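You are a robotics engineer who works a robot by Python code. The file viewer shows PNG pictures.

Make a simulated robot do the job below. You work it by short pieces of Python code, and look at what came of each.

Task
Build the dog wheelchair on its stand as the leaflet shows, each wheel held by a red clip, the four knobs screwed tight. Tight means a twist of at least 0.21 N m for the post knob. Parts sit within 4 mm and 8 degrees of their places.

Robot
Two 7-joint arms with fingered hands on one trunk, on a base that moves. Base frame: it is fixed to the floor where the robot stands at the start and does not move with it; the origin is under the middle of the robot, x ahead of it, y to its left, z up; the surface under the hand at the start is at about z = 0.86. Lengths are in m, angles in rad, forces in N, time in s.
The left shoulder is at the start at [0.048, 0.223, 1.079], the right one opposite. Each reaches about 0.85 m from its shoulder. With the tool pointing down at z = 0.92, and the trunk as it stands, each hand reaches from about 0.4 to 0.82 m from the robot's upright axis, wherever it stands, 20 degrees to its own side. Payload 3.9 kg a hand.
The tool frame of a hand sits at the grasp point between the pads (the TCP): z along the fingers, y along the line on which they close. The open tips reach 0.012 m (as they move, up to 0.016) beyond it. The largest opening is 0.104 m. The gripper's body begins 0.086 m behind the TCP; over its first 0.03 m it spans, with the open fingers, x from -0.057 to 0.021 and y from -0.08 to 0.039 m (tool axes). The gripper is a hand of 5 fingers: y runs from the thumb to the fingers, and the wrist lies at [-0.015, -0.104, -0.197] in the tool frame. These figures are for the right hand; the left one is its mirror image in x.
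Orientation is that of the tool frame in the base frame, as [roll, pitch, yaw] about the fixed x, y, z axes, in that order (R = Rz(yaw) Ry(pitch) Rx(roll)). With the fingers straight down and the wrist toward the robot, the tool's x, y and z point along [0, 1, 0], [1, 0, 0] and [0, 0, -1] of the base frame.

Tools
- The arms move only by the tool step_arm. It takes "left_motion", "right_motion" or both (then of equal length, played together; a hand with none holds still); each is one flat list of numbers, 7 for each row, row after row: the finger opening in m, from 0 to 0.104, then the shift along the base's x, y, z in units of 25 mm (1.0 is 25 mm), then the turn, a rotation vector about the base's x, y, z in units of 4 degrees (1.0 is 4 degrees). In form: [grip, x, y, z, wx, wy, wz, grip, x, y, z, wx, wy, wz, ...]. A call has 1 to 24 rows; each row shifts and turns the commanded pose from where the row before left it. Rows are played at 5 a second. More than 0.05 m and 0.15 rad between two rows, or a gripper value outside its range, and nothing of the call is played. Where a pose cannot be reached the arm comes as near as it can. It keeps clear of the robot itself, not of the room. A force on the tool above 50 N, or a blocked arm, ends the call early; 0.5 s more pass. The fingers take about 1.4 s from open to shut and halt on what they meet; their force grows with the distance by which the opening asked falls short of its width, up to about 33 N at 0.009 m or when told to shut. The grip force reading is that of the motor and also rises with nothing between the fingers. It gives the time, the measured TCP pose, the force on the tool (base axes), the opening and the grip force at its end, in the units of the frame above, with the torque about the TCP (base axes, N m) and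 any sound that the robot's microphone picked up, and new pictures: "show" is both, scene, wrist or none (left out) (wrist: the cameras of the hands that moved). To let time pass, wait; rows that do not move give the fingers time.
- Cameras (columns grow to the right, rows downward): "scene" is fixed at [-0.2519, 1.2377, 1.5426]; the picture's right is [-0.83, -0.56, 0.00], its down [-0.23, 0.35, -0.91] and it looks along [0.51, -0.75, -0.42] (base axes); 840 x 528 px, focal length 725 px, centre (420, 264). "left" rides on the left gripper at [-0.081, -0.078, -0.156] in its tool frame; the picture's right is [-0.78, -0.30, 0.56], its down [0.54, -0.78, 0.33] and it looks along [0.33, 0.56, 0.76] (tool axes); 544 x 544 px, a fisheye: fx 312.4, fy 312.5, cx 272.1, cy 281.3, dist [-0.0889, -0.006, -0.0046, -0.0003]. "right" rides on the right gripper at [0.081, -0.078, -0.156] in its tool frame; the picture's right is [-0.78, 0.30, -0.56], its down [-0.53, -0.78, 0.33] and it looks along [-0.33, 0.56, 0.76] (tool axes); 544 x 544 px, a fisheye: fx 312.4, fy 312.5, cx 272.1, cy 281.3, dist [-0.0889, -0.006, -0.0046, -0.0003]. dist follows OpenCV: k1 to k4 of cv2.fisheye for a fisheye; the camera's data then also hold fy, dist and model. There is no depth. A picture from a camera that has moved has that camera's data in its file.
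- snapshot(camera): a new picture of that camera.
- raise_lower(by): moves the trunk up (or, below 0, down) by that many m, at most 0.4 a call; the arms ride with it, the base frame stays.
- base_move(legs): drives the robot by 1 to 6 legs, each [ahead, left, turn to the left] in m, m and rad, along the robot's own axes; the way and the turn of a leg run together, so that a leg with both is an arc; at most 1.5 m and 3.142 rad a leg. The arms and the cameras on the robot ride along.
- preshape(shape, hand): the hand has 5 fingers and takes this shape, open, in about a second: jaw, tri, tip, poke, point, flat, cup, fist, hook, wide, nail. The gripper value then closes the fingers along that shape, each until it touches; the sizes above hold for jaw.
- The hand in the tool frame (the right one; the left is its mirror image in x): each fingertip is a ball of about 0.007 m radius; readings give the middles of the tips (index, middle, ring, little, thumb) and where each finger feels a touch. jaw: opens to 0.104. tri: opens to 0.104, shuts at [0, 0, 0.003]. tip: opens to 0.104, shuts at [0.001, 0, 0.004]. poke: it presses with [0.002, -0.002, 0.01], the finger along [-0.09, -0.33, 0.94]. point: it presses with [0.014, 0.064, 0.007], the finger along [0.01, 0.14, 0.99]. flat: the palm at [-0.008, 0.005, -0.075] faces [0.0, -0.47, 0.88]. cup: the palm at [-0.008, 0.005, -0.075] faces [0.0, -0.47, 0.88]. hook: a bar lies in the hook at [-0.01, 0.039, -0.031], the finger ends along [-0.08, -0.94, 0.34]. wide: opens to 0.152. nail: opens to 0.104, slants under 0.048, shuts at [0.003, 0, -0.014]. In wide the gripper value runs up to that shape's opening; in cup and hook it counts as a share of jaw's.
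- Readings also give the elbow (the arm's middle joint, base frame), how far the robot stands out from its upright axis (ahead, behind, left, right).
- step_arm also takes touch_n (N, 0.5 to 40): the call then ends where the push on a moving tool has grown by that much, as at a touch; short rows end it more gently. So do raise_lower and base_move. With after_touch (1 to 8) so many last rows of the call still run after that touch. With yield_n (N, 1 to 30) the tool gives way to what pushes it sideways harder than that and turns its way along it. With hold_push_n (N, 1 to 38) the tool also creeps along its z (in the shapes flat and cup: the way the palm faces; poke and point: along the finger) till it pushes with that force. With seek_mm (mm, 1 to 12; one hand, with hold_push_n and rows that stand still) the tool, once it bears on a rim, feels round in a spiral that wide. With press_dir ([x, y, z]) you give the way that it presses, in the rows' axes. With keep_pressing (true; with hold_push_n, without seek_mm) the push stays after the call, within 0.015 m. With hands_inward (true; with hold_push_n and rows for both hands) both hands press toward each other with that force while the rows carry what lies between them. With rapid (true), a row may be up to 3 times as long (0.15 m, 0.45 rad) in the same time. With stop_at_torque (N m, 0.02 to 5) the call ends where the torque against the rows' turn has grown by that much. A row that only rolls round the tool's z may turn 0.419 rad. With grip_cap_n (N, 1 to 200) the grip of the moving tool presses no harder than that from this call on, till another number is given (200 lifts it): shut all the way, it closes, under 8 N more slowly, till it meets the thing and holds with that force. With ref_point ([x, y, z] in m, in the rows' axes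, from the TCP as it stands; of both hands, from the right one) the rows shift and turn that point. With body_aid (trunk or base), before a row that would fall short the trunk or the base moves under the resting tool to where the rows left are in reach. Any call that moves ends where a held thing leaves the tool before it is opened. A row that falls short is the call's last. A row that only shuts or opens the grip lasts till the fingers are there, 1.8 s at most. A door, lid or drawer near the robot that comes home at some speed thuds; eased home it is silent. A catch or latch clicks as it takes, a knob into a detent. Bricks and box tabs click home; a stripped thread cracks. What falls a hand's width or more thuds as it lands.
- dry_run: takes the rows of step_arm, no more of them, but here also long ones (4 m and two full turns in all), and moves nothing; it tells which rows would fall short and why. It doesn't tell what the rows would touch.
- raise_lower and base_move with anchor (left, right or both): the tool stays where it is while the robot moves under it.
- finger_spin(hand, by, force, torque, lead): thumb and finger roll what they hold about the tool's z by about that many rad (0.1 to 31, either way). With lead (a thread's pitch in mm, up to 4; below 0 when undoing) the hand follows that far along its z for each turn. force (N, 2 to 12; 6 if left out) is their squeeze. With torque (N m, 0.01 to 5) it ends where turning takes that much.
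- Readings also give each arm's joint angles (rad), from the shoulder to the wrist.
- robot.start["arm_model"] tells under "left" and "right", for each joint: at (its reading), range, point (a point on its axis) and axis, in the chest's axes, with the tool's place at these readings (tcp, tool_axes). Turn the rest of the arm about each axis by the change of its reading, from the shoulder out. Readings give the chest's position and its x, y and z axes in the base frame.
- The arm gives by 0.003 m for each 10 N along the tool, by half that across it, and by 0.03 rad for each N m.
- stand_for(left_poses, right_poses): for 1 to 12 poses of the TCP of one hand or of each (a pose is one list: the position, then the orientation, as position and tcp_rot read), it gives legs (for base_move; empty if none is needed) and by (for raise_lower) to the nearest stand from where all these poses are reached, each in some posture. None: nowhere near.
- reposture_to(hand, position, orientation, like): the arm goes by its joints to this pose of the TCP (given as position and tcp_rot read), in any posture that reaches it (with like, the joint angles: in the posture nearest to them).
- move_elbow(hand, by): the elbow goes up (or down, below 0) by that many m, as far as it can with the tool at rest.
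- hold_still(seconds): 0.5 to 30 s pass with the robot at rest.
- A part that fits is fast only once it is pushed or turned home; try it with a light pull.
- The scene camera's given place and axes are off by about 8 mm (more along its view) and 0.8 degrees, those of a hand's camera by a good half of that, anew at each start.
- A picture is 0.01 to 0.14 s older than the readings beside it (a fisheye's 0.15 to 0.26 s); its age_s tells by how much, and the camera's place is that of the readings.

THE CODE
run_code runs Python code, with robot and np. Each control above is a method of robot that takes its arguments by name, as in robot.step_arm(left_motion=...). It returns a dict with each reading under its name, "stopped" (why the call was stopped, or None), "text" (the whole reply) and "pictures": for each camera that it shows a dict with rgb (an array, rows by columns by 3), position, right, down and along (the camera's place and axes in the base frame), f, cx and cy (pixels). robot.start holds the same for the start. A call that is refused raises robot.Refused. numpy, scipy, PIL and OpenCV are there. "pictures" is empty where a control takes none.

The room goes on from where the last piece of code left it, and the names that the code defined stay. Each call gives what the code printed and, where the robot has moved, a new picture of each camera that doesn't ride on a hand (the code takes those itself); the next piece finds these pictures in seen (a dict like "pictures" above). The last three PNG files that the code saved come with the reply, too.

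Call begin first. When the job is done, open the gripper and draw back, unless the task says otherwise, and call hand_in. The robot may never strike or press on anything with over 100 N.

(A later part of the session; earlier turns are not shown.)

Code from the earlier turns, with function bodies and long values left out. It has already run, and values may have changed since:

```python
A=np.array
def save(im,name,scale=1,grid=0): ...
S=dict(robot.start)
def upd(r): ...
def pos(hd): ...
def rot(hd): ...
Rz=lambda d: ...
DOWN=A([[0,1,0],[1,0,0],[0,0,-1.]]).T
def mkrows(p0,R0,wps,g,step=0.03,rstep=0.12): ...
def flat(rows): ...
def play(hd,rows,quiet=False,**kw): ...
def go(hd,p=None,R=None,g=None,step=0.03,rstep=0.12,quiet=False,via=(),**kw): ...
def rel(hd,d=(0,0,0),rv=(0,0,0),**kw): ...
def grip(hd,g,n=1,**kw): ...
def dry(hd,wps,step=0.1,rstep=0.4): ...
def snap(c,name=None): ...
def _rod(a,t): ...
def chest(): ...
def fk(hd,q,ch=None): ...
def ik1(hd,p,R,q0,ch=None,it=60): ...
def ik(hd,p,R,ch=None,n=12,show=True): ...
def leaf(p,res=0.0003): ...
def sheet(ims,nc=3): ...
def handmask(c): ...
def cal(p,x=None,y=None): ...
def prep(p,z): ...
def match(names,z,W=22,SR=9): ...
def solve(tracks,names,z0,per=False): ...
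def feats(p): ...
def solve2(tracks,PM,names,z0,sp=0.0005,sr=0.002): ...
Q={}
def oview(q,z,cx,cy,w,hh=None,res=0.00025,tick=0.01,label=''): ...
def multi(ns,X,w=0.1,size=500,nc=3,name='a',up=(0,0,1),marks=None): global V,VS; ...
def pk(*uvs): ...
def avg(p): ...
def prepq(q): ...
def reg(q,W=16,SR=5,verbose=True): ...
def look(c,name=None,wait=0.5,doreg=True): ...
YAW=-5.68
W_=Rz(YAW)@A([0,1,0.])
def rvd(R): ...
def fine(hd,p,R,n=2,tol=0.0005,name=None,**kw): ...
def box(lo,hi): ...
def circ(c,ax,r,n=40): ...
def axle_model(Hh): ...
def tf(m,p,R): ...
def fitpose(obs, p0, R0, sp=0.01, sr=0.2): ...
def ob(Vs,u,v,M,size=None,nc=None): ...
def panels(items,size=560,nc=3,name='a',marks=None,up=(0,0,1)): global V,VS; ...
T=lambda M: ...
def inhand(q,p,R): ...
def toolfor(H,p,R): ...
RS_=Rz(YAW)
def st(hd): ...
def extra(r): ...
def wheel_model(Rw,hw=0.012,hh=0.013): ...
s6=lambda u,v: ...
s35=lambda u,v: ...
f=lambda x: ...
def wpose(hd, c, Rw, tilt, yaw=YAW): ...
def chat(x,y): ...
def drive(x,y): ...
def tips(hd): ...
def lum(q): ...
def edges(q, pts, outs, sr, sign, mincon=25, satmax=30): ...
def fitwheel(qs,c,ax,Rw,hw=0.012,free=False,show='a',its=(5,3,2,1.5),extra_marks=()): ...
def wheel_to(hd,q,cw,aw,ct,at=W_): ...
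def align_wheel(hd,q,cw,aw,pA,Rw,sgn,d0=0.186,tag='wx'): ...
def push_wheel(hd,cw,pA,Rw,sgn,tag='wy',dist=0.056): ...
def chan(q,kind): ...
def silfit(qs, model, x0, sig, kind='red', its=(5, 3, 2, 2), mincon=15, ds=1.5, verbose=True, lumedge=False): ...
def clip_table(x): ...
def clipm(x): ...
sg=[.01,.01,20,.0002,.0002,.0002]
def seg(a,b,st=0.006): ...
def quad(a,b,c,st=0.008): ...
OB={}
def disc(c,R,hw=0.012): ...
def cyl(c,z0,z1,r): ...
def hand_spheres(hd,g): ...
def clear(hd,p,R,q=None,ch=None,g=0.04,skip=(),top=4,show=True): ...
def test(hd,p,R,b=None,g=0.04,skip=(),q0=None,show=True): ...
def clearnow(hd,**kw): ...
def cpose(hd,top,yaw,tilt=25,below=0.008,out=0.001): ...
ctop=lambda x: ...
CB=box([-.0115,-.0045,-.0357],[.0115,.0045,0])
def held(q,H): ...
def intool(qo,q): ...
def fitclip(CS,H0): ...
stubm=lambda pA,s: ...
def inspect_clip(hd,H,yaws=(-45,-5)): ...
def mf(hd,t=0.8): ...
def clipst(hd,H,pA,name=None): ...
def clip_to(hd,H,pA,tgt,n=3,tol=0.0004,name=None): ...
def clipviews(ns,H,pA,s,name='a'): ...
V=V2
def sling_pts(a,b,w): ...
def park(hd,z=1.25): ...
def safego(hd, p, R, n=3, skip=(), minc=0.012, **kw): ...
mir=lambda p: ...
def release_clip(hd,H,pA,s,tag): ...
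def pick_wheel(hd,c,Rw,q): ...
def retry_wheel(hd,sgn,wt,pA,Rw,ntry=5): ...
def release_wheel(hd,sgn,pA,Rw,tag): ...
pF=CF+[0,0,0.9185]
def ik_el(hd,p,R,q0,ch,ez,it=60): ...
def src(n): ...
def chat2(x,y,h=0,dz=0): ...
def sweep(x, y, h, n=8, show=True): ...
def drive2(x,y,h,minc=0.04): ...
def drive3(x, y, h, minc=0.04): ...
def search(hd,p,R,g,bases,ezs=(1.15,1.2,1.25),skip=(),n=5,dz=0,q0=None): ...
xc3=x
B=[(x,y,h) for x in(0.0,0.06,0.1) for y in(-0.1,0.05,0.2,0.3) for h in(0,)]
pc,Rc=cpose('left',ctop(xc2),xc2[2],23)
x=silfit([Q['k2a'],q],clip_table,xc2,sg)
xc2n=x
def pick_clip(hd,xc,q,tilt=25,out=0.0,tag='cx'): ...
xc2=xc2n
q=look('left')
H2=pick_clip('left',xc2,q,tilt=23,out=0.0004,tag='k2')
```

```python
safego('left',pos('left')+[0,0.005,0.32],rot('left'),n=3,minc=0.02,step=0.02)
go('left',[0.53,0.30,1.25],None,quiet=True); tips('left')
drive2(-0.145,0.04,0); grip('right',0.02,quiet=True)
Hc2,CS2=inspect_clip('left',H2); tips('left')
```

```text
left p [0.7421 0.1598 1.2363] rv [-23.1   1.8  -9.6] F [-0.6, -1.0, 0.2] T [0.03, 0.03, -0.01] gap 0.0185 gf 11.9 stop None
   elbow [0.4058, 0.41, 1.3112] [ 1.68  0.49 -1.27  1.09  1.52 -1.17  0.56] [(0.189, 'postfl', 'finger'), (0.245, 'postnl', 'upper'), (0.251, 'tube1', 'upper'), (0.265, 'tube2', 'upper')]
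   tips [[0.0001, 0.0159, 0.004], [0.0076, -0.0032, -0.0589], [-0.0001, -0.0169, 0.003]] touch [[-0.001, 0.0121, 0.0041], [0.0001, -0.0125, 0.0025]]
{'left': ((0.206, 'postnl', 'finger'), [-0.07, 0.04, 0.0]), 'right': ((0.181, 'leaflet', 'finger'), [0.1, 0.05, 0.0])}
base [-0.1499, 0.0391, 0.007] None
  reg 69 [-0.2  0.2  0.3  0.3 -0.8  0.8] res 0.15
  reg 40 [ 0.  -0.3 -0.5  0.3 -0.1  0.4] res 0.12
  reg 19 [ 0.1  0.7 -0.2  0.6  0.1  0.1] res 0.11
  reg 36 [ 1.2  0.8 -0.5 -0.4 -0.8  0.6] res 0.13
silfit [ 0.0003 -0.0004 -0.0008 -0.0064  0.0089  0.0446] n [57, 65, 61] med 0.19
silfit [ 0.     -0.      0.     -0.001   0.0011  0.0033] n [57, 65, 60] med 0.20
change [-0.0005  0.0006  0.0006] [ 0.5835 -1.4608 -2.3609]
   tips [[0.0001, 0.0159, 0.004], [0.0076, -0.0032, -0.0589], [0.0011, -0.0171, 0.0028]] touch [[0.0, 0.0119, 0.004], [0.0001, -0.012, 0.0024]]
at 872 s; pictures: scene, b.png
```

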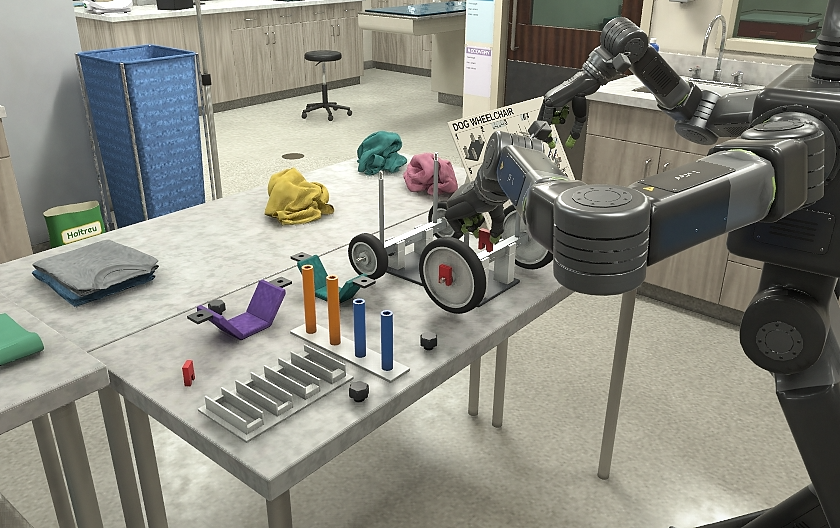

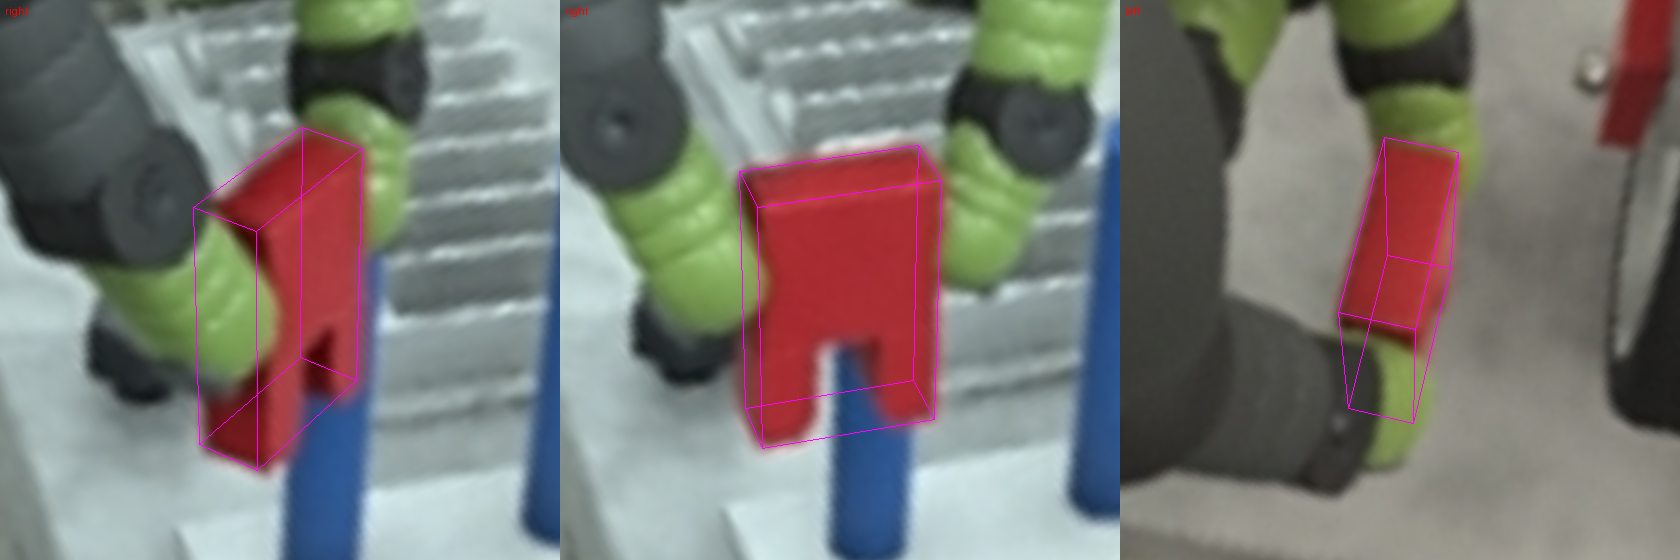

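```python
go('left',[0.285,0.29,1.25],None,quiet=True); park('right',1.28)
drive2(0.0,0.0,0)
sk=('axles',)
pt,Rt=toolfor(Hc2,pF+0.166*W_+[0,0,0.0357+0.0085],RS_)
safego('left',pt+0.02*W_+[0,0,0.27],Rt,n=2,minc=0.03,skip=sk)
safego('left',pt+0.015*W_+[0,0,0.03],Rt,n=3,minc=0.02,skip=sk,step=0.02)
q,b=clipst('left',Hc2,pF,'k2e')
r=rel('left',pt-q['TP'],rvd(Rt@q['TR'].T),step=0.005,touch_n=2,quiet=True); assert not r['stopped']
q,b=clipst('left',Hc2,pF,'k2f'); print(rvd(RS_.T@held(q,Hc2)[1]))
clipviews(['k2e','k2f'],Hc2,pF,1)
```

```text
right parked [ 0.2706 -0.2424  1.2756] elbow [0.0066, -0.4733, 1.2289] None
{'left': ((0.182, 'postnl', 'finger'), [-0.02, 0.01, 0.0]), 'right': ((0.25, 'leaflet', 'finger'), [0.0, 0.0, 0.0])}
base [0.0049, 0.0022, -0.006] None
left p [0.6136 0.2154 1.2275] rv [-23.8   2.3  -2.6] F [0.1, 0.2, 0.2] T [0.0, 0.01, -0.02] gap 0.0186 gf 12.3 stop None
   elbow [0.262, 0.4393, 1.2967] [ 1.62  0.76 -1.23  1.29  1.53 -1.22  0.62] [(0.152, 'postfl', 'finger'), (0.249, 'wfl', 'finger'), (0.257, 'postnl', 'finger'), (0.268, 'tube3', 'upper')]
left p [0.6108 0.2113 0.9865] rv [-23.2   2.5  -2.6] F [0.1, -0.1, 0.1] T [0.03, 0.0, 0.0] gap 0.0196 gf 11.8 stop None
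   elbow [0.2444, 0.442, 1.193] [ 1.22  0.79 -1.34  1.33  1.36 -0.78  0.61] [(0.03, 'wfl', 'finger'), (0.078, 'postfl', 'finger'), (0.078, 'teal', 'finger'), (0.105, 'purple', 'finger')]
  reg 103 [ 0.7  2.   1.   0.8 -0.5  0.4] res 0.10
clip bottom (U,W,Z) mm [ -1.7 183.1  38.5] F [0.1 0.3 0.2]
  reg 46 [-0.3  2.4  0.4  0.2  0.4  0.3] res 0.12
clip bottom (U,W,Z) mm [  0.6 165.1   7.5] F [-0.  -0.1 -0.1]
[ 0.228  -0.3031 -0.0009]
at 889 s; pictures: scene, a.png
```

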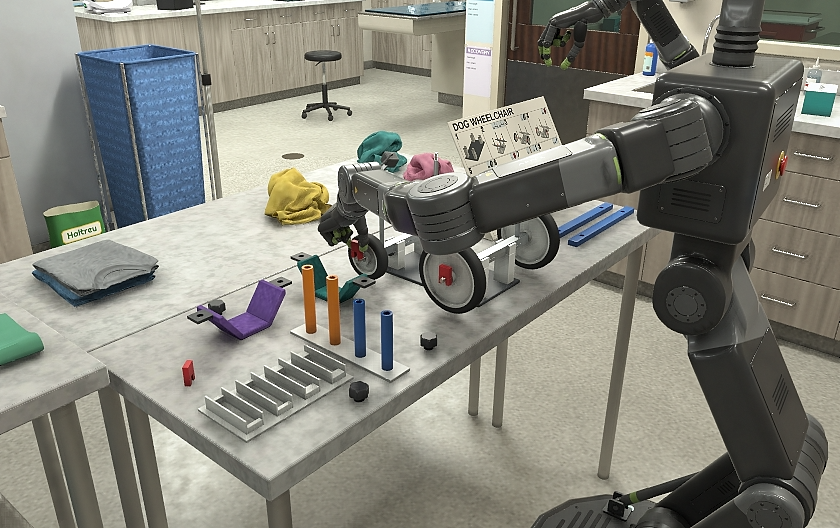

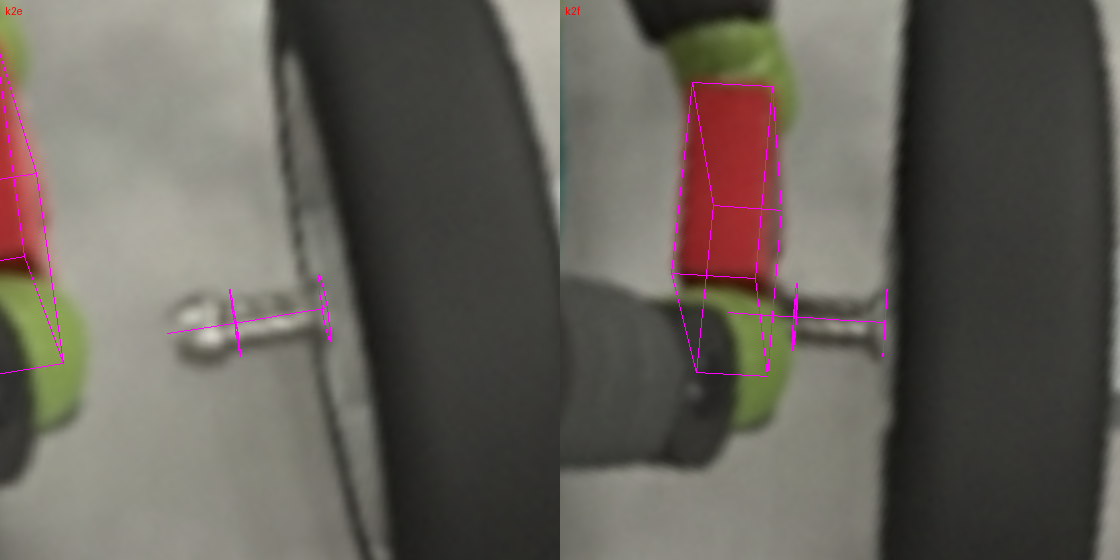

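```python
r=rel('left',RS_@(A([-0.0006,0.1545,0.007])-b),step=0.003,touch_n=2,quiet=True); assert not r['stopped']
q,b=clip_to('left',Hc2,pF,[-0.0006,0.1528,0.0062],name='k2g')
clipviews(['k2g'],Hc2,pF,1)
```

```text
reg 48 [ 0.8  1.8  0.2 -0.7  0.1  0. ] res 0.14
clip bottom (U,W,Z) mm [ -0.3 155.4   7.7] F [-0.1 -0.2 -0.1]
  reg 43 [ 0.3  1.6  0.8 -0.2 -0.8  0.4] res 0.14
clip bottom (U,W,Z) mm [ -0.1 153.3   5.5] F [0.2 0.6 0.2]
  reg 42 [ 0.3  1.6  0.8 -0.5 -0.5  0.3] res 0.14
clip bottom (U,W,Z) mm [ -0.1 153.3   5.5] F [0.4 0.8 0.2]
  reg 42 [ 0.8  1.   0.6 -0.3 -1.1  0.2] res 0.15
clip bottom (U,W,Z) mm [  0.2 152.3   6.5] F [-0.2  0.6  0.2]
at 895 s; pictures: scene, a.png
```

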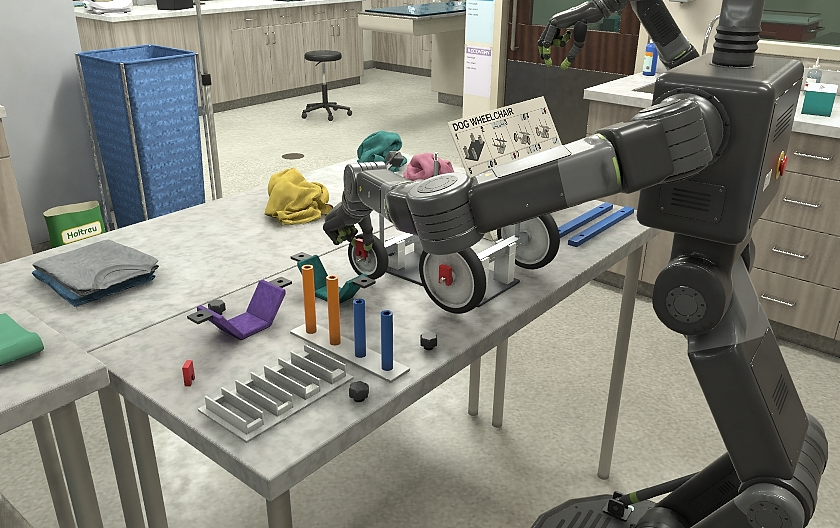

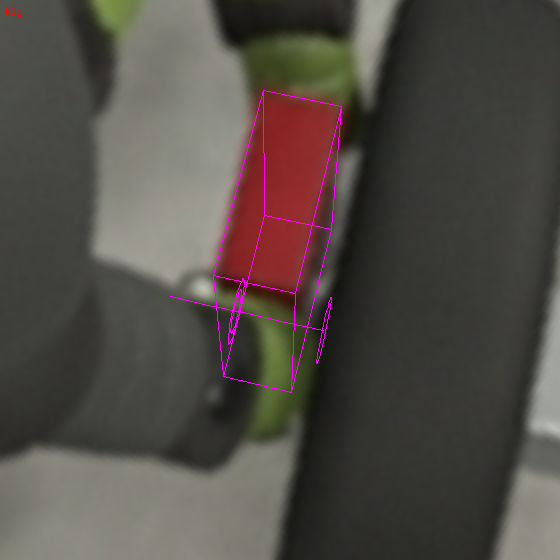

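```python
S.pop('heard',None)
r=rel('left',[0,0,-0.021]+0.0003*W_,step=0.001,touch_n=4); print(r['text'][:300],S.get('heard'))
q,b=clipst('left',Hc2,pF,'k2h'); tips('left')
multi([q,look('scene',wait=0)],pF+.152*W_+[0,0,0.01],w=0.07,size=560,nc=2,marks=stubm(pF,1)+tf(CB,*held(q,Hc2)))
```

```text
> heard: snap
  > stopped in row 21 (left hand): the force on the tool changed by as much as was asked; the commanded pose now lies on the row's line, as far along as the tool got
left p [0.6088 0.183  0.9369] rv [-23.2   1.8  -2.8] F [0.0, 2.5, 1.5] T [0.06, -0.06, -0.03] gap 0.0194 gf 11.9 stop stopped in row 21 (left hand): the force on the tool changed by as much as was asked; the commanded pose now lies on the row's line, as far along as the tool got
clock: 899.6
left_position: [0.6088, 0.183, 0.9369]
left_tcp_rot: [-3.119, 0.405, 1.526]
left_force: [0.0, 2.5, 1.5]
left_ft_torque: [0.06, -0.06, -0.03]
left_finger_gap: 0.0194
left_grasp_force: 11.9
left_shape: tip
left_fingertips: [[0.0, 0.0156, 0.0046], [0.0076, -0.0032, -0.0589], [0.0252, -0.00 snap
  reg 37 [-0.3  1.4  0.7  0.1  0.1  0.2] res 0.13
clip bottom (U,W,Z) mm [ -0.5 152.7 -10.2] F [0.8 2.5 1. ]
   tips [[0.0, 0.0156, 0.0046], [0.0076, -0.0032, -0.0589], [0.0006, -0.0167, 0.0031]] touch [[0.0007, 0.0125, 0.0042], [0.0003, -0.0124, 0.0027]]
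at 900 s; pictures: scene, a.png
```

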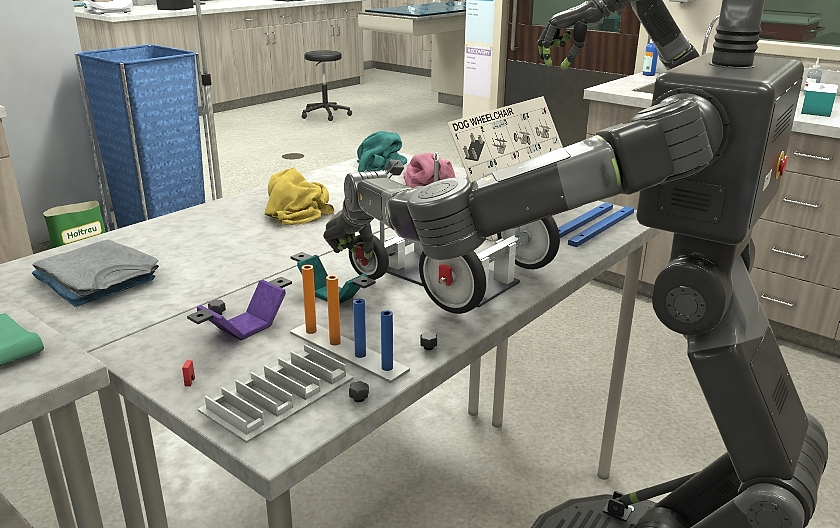

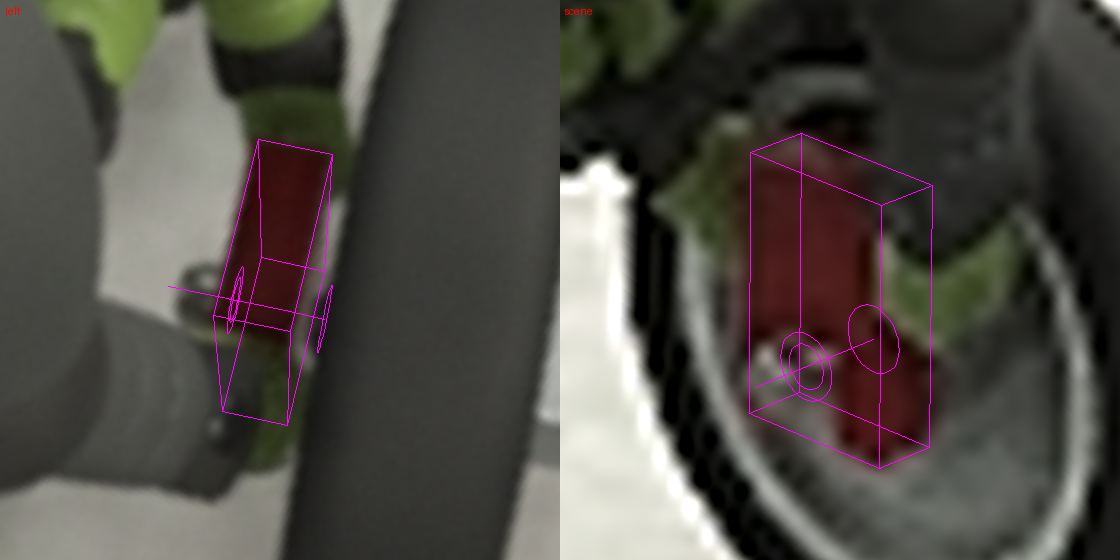

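```python
release_clip('left',Hc2,pF,1,'k2')
multi(['k2j',look('scene',wait=0)],pF+.152*W_+[0,0,0.01],w=0.09,size=560,nc=2,marks=stubm(pF,1))
```

```text
reg 34 [-0.   1.2  0.9 -0.5 -0.4  0.6] res 0.14
clip bottom (U,W,Z) mm [ -0.4 152.1  -7.6] F [ 0.7  1.6 -1.6]
left p [0.6115 0.2068 0.9574] rv [-23.2   1.8  -2.8] F [-0.4, 0.1, -0.5] T [0.05, 0.0, -0.04] gap 0.0379 gf 0.0 stop None
  reg 58 [ 0.7  1.   0.5 -0.1 -0.5  0. ] res 0.13
at 906 s; pictures: scene, a.png
```

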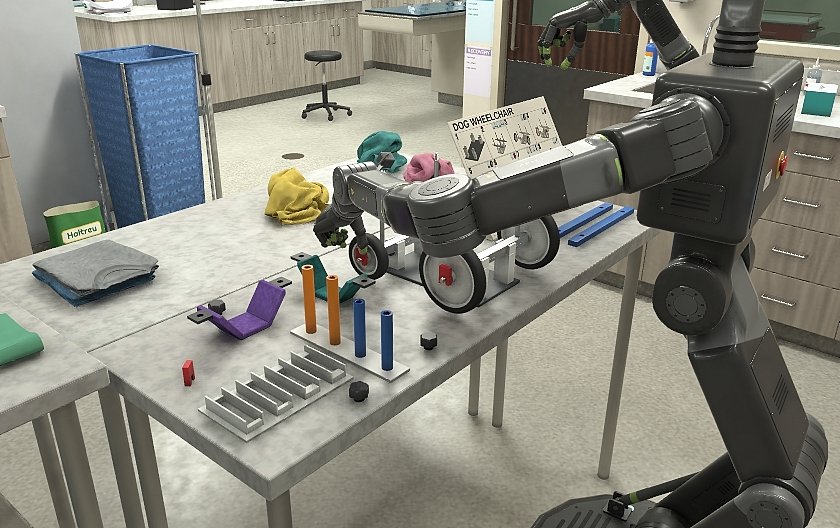

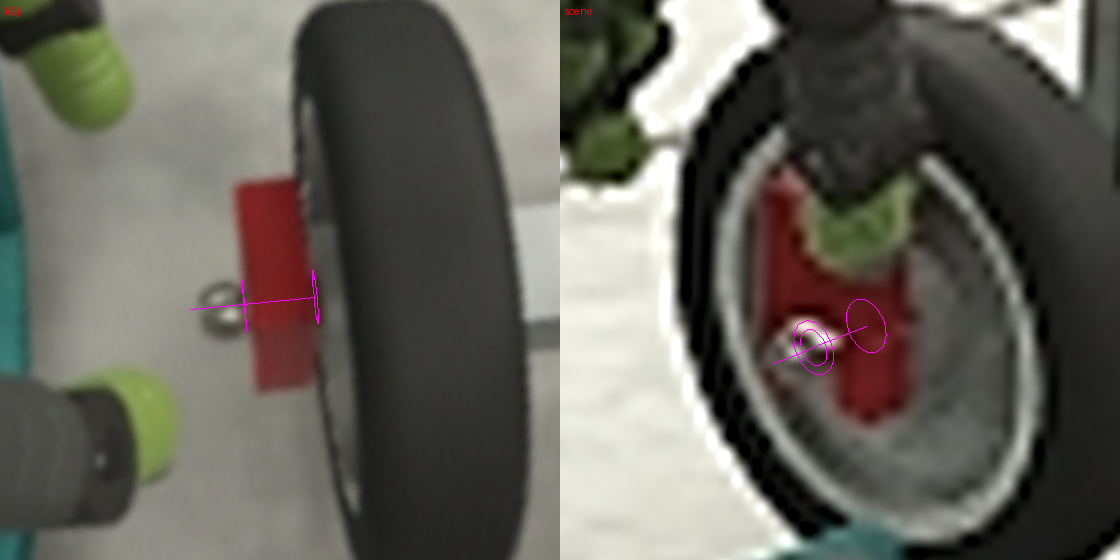

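```python
safego('left',pos('left')+[0,0.02,0.28],rot('left'),n=3,minc=0.02,skip=('axles',)); park('left',1.28)
drive2(0.0,0.42,0)
grip('left',0.039,quiet=True)
pc,Rc=cpose('left',ctop(xc3),xc3[2],-21); test('left',pc,Rc,None,0.039,skip=('clip3',))
safego('left',pc+[0,0,0.3],Rc,n=2,minc=0.03,skip=('clip3',))
safego('left',pc+[0,0,0.10],Rc,n=2,minc=0.02,skip=('clip3',),step=0.02); look('left','k3k')
safego('left',pc+[0,0,0.035],Rc,n=2,minc=0.02,skip=('clip3',),step=0.012); q=look('left','k3l')
x=silfit([Q['k3k'],q,Q['k3i']],clip_table,xc3,sg); print(xc3)
multi(['k3k','k3l'],ctop(x)-[0,0,.01],w=0.1,size=600,nc=2,marks=clipm(x)); xc3n=x
```

```text
left p [0.6111 0.2272 1.2354] rv [-23.2   1.8  -2.8] F [-0.3, -0.8, -0.2] T [-0.04, 0.0, 0.0] gap 0.0379 gf 0.1 stop None
   elbow [0.263, 0.4411, 1.2974] [ 1.65  0.77 -1.22  1.28  1.54 -1.25  0.59] [(0.168, 'postfl', 'finger'), (0.25, 'postnl', 'finger'), (0.262, 'wfl', 'finger'), (0.265, 'tube3', 'upper')]
left parked [0.4231 0.2845 1.2788] elbow [0.1132, 0.5384, 1.2895] None
{'left': ((0.228, 'postnl', 'finger'), [0.0, 0.0, -0.34]), 'right': ((0.172, 'postnr', 'upper'), [0.0, 0.42, 0.0])}
base [-0.0007, 0.4284, 0.005] None
left [0.6171 0.6265 0.8889] None q [ 1.1   0.63 -1.37  1.19  1.24 -0.63 -0.56] err 0.000 margin 1.03 elbow [0.25 0.82 1.15]
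   clear [(0.018, 'table', 'finger'), (0.045, 'purple', 'finger'), (0.047, 'rack', 'finger'), (0.159, 'knob2', 'cam')]
left p [0.618  0.6264 1.1896] rv [ 19.5 -10.7 -56.5] F [0.3, 0.2, -0.1] T [0.01, 0.0, 0.03] gap 0.0386 gf 0.0 stop None
   elbow [0.2743, 0.839, 1.277] [ 1.58  0.68 -1.22  1.35  1.42 -1.19 -0.47] [(0.262, 'purple', 'finger'), (0.278, 'tube0', 'finger'), (0.295, 'tube1', 'finger'), (0.305, 'rack', 'finger')]
left p [0.6148 0.6263 0.9912] rv [ 19.  -10.4 -56.6] F [-0.8, 0.0, 0.2] T [0.01, 0.0, 0.04] gap 0.0386 gf 0.1 stop None
   elbow [0.2552, 0.8453, 1.1939] [ 1.24  0.7  -1.32  1.37  1.25 -0.83 -0.47] [(0.08, 'purple', 'finger'), (0.115, 'rack', 'finger'), (0.118, 'table', 'finger'), (0.182, 'tube0', 'finger')]
  reg 85 [ 0.2 -0.4  0.5  0.1  0.5  1.4] res 0.12
left p [0.6166 0.628  0.9231] rv [ 19.6 -10.6 -56.5] F [-0.4, 1.0, 0.0] T [0.01, -0.02, -0.04] gap 0.0386 gf 0.0 stop None
   elbow [0.2509, 0.8388, 1.1652] [ 1.13  0.66 -1.33  1.28  1.21 -0.7  -0.51] [(0.051, 'purple', 'finger'), (0.053, 'table', 'finger'), (0.065, 'rack', 'finger'), (0.173, 'tube0', 'finger')]
  reg 41 [-0.8 -0.7  0.5  0.1 -0.  -0.7] res 0.14
silfit [  0.6172   0.6264 -57.4355   0.023    0.009    0.0355] n [64, 87, 50] med 0.18
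[  0.6171   0.6265 -57.1606   0.0231   0.0091   0.0356]
at 926 s; pictures: scene, a.png
```

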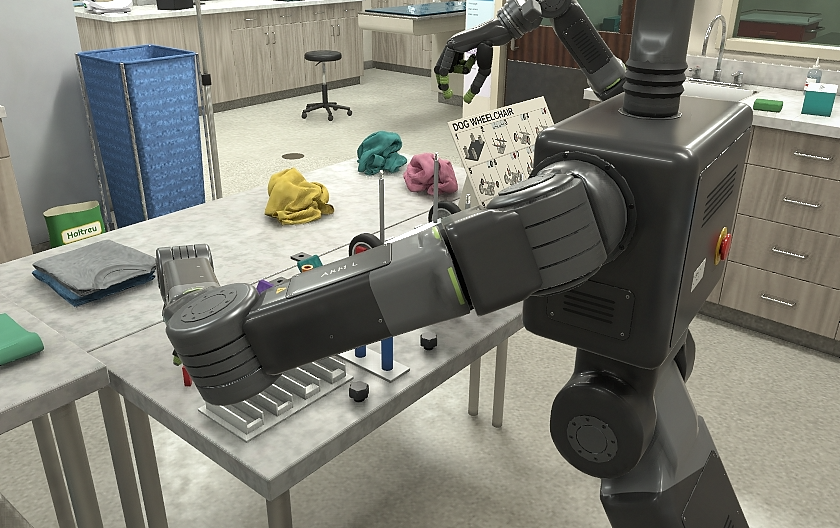

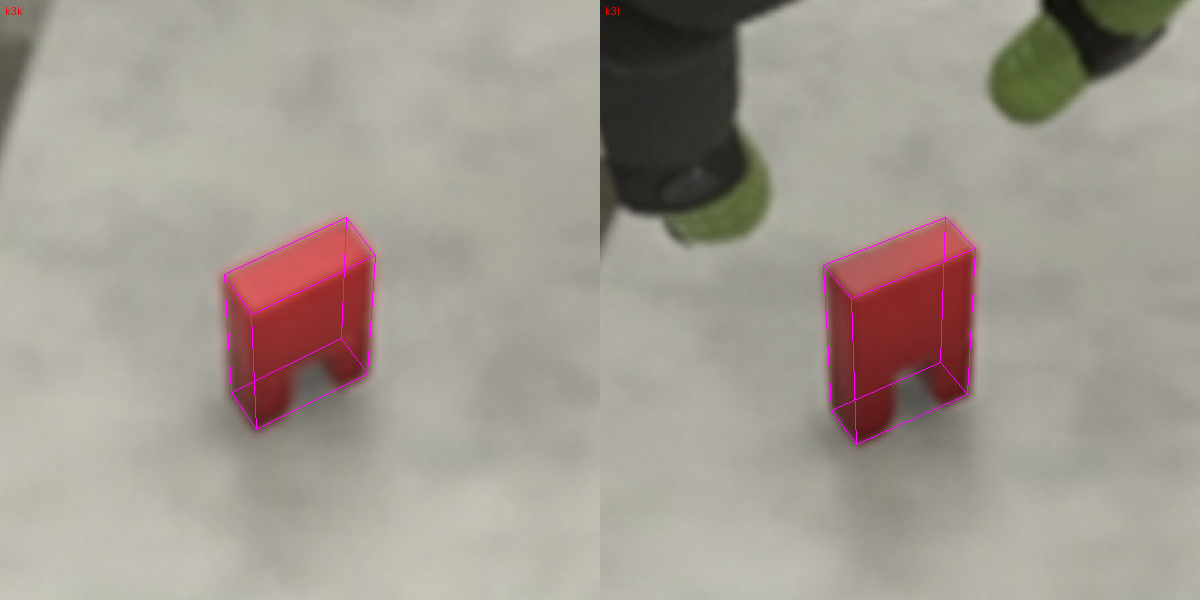

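```python
xc3=xc3n; OB.pop('clip3')
H3=pick_clip('left',xc3,q,tilt=-21,out=-0.0005,tag='k3')
qq=Q['k3d']; cs_=[intool(qq,qq)]; H3b=fitclip(cs_,H3); H3b=fitclip(cs_,H3b); print((H3b[0]-H3[0])@H3[1],rvd(H3[1].T@H3b[1]))
```

```text
reg 23 [-0.6 -1.3  0.3 -0.4  0.2  0.1] res 0.11
  reg 15 [-0.5 -0.9  0.1 -0.1 -0.  -0.1] res 0.13
  err mm [-0.7  0.9  0.8] deg [-0.23  0.01 -0.22]
  reg 13 [-0.2 -0.7  0.3 -0.2  0.   0.1] res 0.10
  err mm [ 0.6  0.8 -1.2] deg [0.07 0.31 0.26]
   tips [[0.0004, 0.0263, 0.0038], [0.0082, -0.0034, -0.0475], [-0.0004, -0.0277, 0.0027]] touch [[-0.0068, -0.027, 0.0045]]
   clear [(0.019, 'table', 'finger'), (0.046, 'rack', 'finger'), (0.047, 'purple', 'finger'), (0.159, 'knob2', 'cam')]
left p [0.6147 0.6261 0.8906] rv [ 19.3 -10.8 -57. ] F [1.0, 0.2, 0.4] T [0.03, 0.0, 0.02] gap 0.0198 gf 11.9 stop None
   tips [[-0.0004, 0.0124, 0.0037], [0.0083, -0.0029, -0.0565], [0.0002, -0.0197, 0.0021]] touch [[0.0002, 0.009, 0.0039], [0.0, -0.0147, 0.0025]]
left p [0.6167 0.6268 0.9195] rv [ 19.2 -10.9 -56.9] F [-0.5, 0.0, 0.2] T [0.02, 0.02, 0.0] gap 0.0197 gf 11.9 stop None
   tips [[-0.0004, 0.0124, 0.0037], [0.009, -0.0022, -0.0579], [0.0002, -0.0197, 0.0021]] touch [[0.0, 0.0094, 0.0044], [0.0004, -0.015, 0.0024]]
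  reg 43 [-1.3 -0.7  0.1  0.2  0.3 -0.6] res 0.14
silfit [-0.0001 -0.0023  0.0002 -0.0055  0.0056  0.027 ] n [85] med 0.10
silfit [-0.0001 -0.0001 -0.0001 -0.0026  0.0019  0.0004] n [85] med 0.11
[-0.0024 -0.0002 -0.0002] [ 0.4348  0.1345 -1.6292]
at 934 s; pictures: scene, a.png
```

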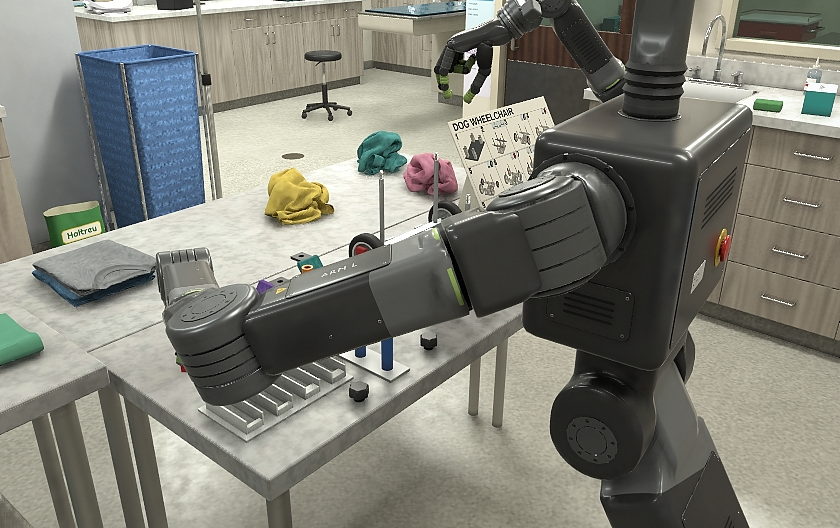

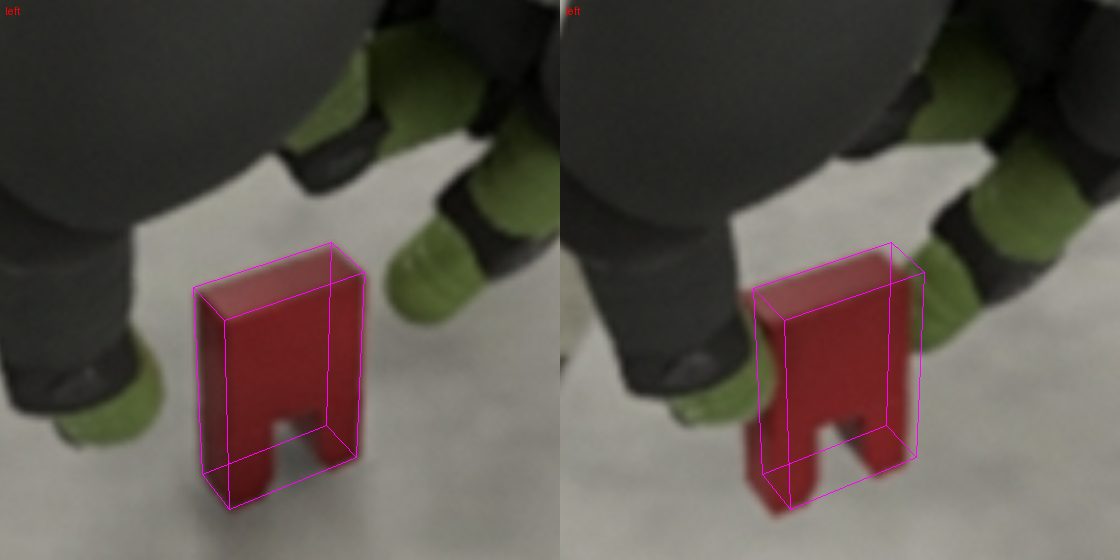

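```python
safego('left',pos('left')+[0,0.0,0.2],rot('left'),n=2,minc=0.02,step=0.02); park('left',1.27); tips('left')
drive2(-0.145,0.04,0)
Hc3,CS3=inspect_clip('left',H3b); tips('left')
```

```text
left p [0.6143 0.6263 1.119 ] rv [ 19.3 -10.8 -57. ] F [0.9, 0.0, 0.7] T [-0.01, 0.0, -0.01] gap 0.0195 gf 11.9 stop None
   elbow [0.2622, 0.8555, 1.25] [ 1.46  0.73 -1.27  1.42  1.37 -1.05 -0.45] [(0.203, 'purple', 'finger'), (0.24, 'rack', 'finger'), (0.245, 'tube0', 'finger'), (0.248, 'table', 'finger')]
left parked [0.4203 0.7096 1.2713] elbow [0.1053, 0.9572, 1.2891] None
   tips [[-0.0001, 0.0142, 0.0041], [0.009, -0.0022, -0.0579], [0.0001, -0.0205, 0.002]] touch [[0.0006, 0.0091, 0.0037], [0.0002, -0.0161, 0.0026]]
{'left': ((0.257, 'postnl', 'finger'), [-0.14, 0.04, 0.0]), 'right': ((0.175, 'postnl', 'finger'), [-0.0, 0.43, 0.0])}
base [-0.1459, 0.0268, 0.005] None
  reg 71 [ 0.6  0.4 -0.4  1.1 -1.2 -0.4] res 0.14
  reg 39 [ 0.5 -0.2 -0.3  0.2 -0.7  0.1] res 0.15
  reg: too few 6
  reg 39 [ 0.7 -0.1 -0.4 -0.5 -0.6  0.2] res 0.12
silfit [-0.0015 -0.0002 -0.0017  0.0138  0.0198 -0.0136] n [64, 72, 78] med 0.28
silfit [ 0.      0.     -0.      0.0001 -0.0004  0.0001] n [64, 72, 78] med 0.28
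change [-0.0002 -0.002   0.0011] [1.094  0.4945 1.0125]
   tips [[-0.0021, 0.0144, 0.0044], [0.009, -0.0022, -0.0579], [0.0, -0.0188, 0.0025]] touch [[-0.0013, 0.0094, 0.0034], [-0.0003, -0.014, 0.0023]]
at 957 s; pictures: scene, b.png
```

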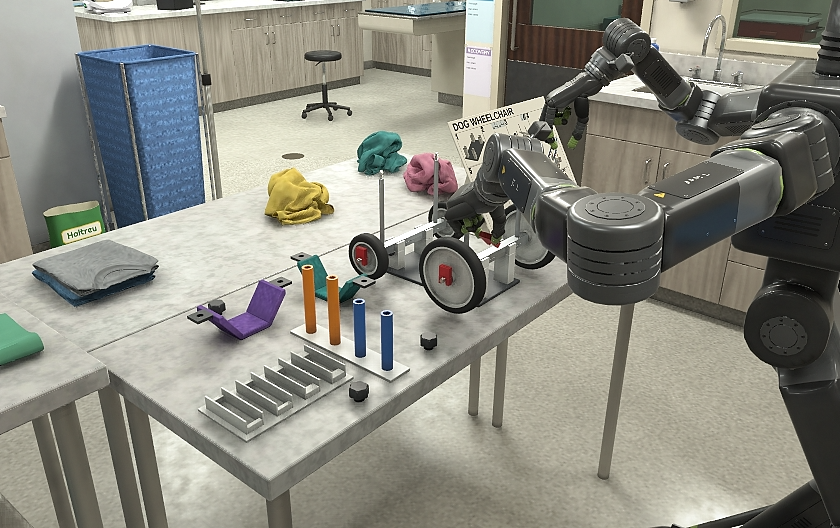

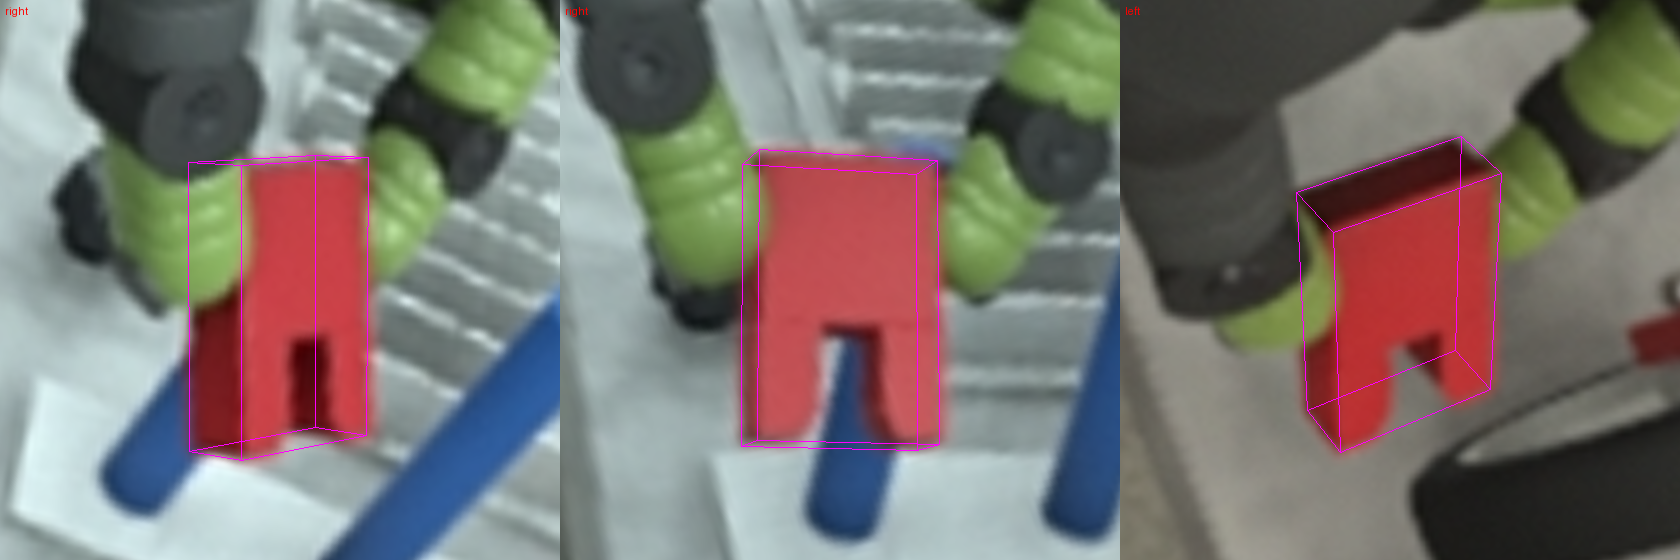

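```python
for idx in([0,2],[1,2],[0,1,2],[0,1]):
    cs_=[CS3[i] for i in idx]; Hx=fitclip(cs_,Hc3); print(idx,'vs first estimate',((Hx[0]-H3b[0])@H3b[1]*1000).round(1),rvd(H3b[1].T@Hx[1]).round(1),'bottom',((Hx[0]+Hx[1]@[0,0,-.0357]-H3b[0]-H3b[1]@[0,0,-.0357])@H3b[1]*1000).round(1))
print(H3b[0],Hc3[0]); print('pinch point in clip frame',(A([-0.0008,-0.002,0.003])-Hc3[0])@Hc3[1],(A([0,-0.002,0.003])-H3b[0])@H3b[1])
```

```text
silfit [-0.0007 -0.0018 -0.0009 -0.0529  0.0115  0.0216] n [66, 79] med 0.18
[0, 2] vs first estimate [-2.  -3.   1.6] [ 1.8 -1.9 -1.2] bottom [-0.8 -1.9  1.7]
silfit [-0.0001 -0.0001 -0.0001 -0.0035  0.0068 -0.0024] n [71, 78] med 0.26
[1, 2] vs first estimate [-0.3 -2.2  1.1] [1.5 0.3 1.1] bottom [-0.5 -1.2  1.1]
silfit [-0.     -0.     -0.     -0.0005  0.0008  0.0001] n [64, 72, 78] med 0.28
[0, 1, 2] vs first estimate [-0.2 -2.   1.1] [1.1 0.5 1. ] bottom [-0.5 -1.3  1.1]
silfit [ 0.0013  0.0008  0.0004  0.0047 -0.0537  0.0316] n [64, 73] med 0.21
[0, 1] vs first estimate [ 0.5 -0.6  1.1] [-2.   1.3 -0.6] bottom [-0.3 -1.8  1.2]
[ 0.0036 -0.0028 -0.0027] [ 0.0021 -0.003  -0.0044]
pinch point in clip frame [ 0.0011 -0.0002 -0.0079] [ 0.0008 -0.0013 -0.0066]
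at 957 s; pictures: none, as the robot has not moved
```

```python
go('left',[0.285,0.29,1.27],Rz(-10)@DOWN,via=[([0.285,0.26,1.2],None)],quiet=True); park('right',1.28)
drive2(-0.03,-0.22,-25); tips('left')
sk=('axles',)
pt,Rt=toolfor(Hc3,pF-0.158*W_+[0,0,0.0357+0.0085],RS_); print(pt,rvd(Rt@DOWN.T))
search('left',pt,Rt,0.02,[tuple(S['robot x, y, heading'][:2])+(-25,)],ezs=(1.2,1.25),skip=sk)
for dz in(0.02,0.05,0.1,0.15): print(dz,clear('left',pt+[0,0,dz],Rt,g=0.02,skip=sk,show=False)[:3])
safego('left',pt+[-0.02,0,0.26],Rt,n=3,minc=0.03,skip=sk)
```

```text
right parked [ 0.2768 -0.2529  1.2775] elbow [0.0188, -0.4801, 1.2278] None
{'left': ((0.156, 'postnl', 'upper'), [-0.03, -0.22, -25.0]), 'right': ((0.278, 'postnr', 'finger'), [-0.15, 0.03, 0.29])}
base [-0.0314, -0.225, -0.444] None
   tips [[-0.0021, 0.0144, 0.0044], [0.009, -0.0022, -0.0579], [-0.0016, -0.0186, 0.0022]] touch [[-0.0019, 0.0102, 0.0038], [-0.0021, -0.0139, 0.0023]]
[ 0.5821 -0.1289  0.9579] [19.6305 -1.7395 -5.1184]
hand [(0.003, 'wfr', 'finger'), (0.019, 'leaflet', 'hand'), (0.028, 'postfr', 'finger'), (0.087, 'table', 'finger')]
   (0.065, 0.66, -0.0314, -0.225, -25, [0.37, 0.1, 1.25], [1.47, 0.88, -1.85, 1.71, 0.7, -1.35, 1.3], [(0.065, 'postnr', 'fore'), (0.089, 'postnl', 'upper')])
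   (0.04, 0.55, -0.0314, -0.225, -25, [0.36, 0.11, 1.2], [1.2, 0.9, -1.47, 1.71, 0.58, -1.46, 1.16], [(0.04, 'postnl', 'upper'), (0.041, 'postnr', 'fore')])
0.02 [(0.006, 'wfr', 'finger'), (0.023, 'leaflet', 'finger'), (0.028, 'postfr', 'finger')]
0.05 [(0.028, 'postfr', 'finger'), (0.031, 'leaflet', 'finger'), (0.031, 'wfr', 'finger')]
0.1 [(0.042, 'postfr', 'finger'), (0.045, 'leaflet', 'finger'), (0.079, 'wfr', 'finger')]
0.15 [(0.057, 'postfr', 'finger'), (0.061, 'leaflet', 'finger'), (0.129, 'wfr', 'finger')]
left p [ 0.5603 -0.131   1.2163] rv [20.  -1.3 -4.9] F [0.3, 0.7, 0.6] T [-0.02, -0.03, 0.01] gap 0.0197 gf 11.7 stop None
   elbow [0.3702, 0.1054, 1.3134] [ 1.73  0.91 -1.36  1.8   0.98 -1.88  0.92] [(0.131, 'postfr', 'finger'), (0.137, 'leaflet', 'finger'), (0.152, 'postnl', 'upper'), (0.189, 'postnr', 'upper')]
at 970 s; pictures: scene
```

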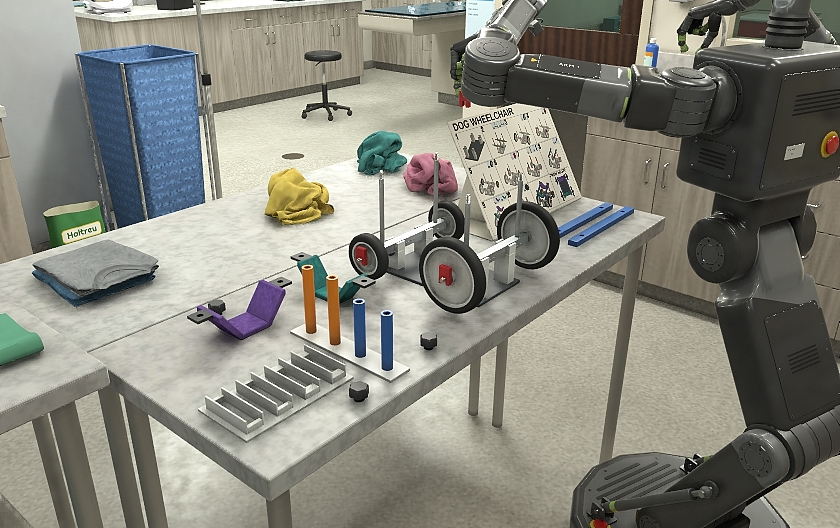

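```python
safego('left',pt+[0,0,0.12],Rt,n=2,minc=0.025,skip=sk,step=0.02)
if S['left_elbow'][2]<1.27: upd(robot.move_elbow(hand='left',by=1.28-S['left_elbow'][2])); print(S['left_elbow'],S['left_joint angles'])
safego('left',pt+[0,0,0.05],Rt,n=2,minc=0.02,skip=sk,step=0.012)
q,b=clipst('left',Hc3,pF,'k3m'); tips('left')
cs_=[intool(q,q)]; Hn=fitclip(cs_,Hc3); print(((Hn[0]-Hc3[0])@Hc3[1]*1000).round(1),rvd(Hc3[1].T@Hn[1]))
multi([q],pF-.152*W_+[0,0,0.035],w=0.14,size=900,nc=1,marks=stubm(pF,-1)+tf(CB,*held(q,Hc3)))
```

```text
left p [ 0.5805 -0.1313  1.0776] rv [19.6 -1.8 -4.9] F [0.2, -0.4, -0.8] T [0.04, -0.01, -0.03] gap 0.0197 gf 11.7 stop None
   elbow [0.3682, 0.1156, 1.2619] [ 1.5   0.95 -1.5   1.81  0.8  -1.62  1.07] [(0.054, 'leaflet', 'finger'), (0.054, 'postfr', 'finger'), (0.098, 'wfr', 'finger'), (0.101, 'postnl', 'upper')]
[0.3699, 0.1129, 1.2792] [1.574, 0.948, -1.611, 1.806, 0.831, -1.58, 1.114]
left p [ 0.5823 -0.1264  1.0071] rv [19.6 -1.8 -5. ] F [-0.6, -0.4, -1.0] T [0.0, 0.02, -0.01] gap 0.0197 gf 12.0 stop None
   elbow [0.3682, 0.1099, 1.2443] [ 1.46  0.94 -1.65  1.78  0.74 -1.49  1.18] [(0.028, 'postfr', 'finger'), (0.029, 'wfr', 'finger'), (0.031, 'leaflet', 'finger'), (0.084, 'postnl', 'upper')]
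  reg 65 [ 0.7  0.9 -0.1  0.3 -0.5 -0.4] res 0.12
clip bottom (U,W,Z) mm [  -0.4 -156.3   58.1] F [-0.   0.2  0. ]
   tips [[-0.0021, 0.0144, 0.0044], [0.009, -0.0022, -0.0579], [-0.0014, -0.019, 0.0021]] touch [[-0.0018, 0.0097, 0.0039], [-0.0011, -0.0138, 0.0026]]
silfit [-0.002  -0.0019 -0.0019 -0.0252 -0.0117  0.011 ] n [86] med 0.12
[-1.9 -2.5  1.1] [-0.6466 -1.1529 -1.0871]
at 976 s; pictures: scene, a.png
```

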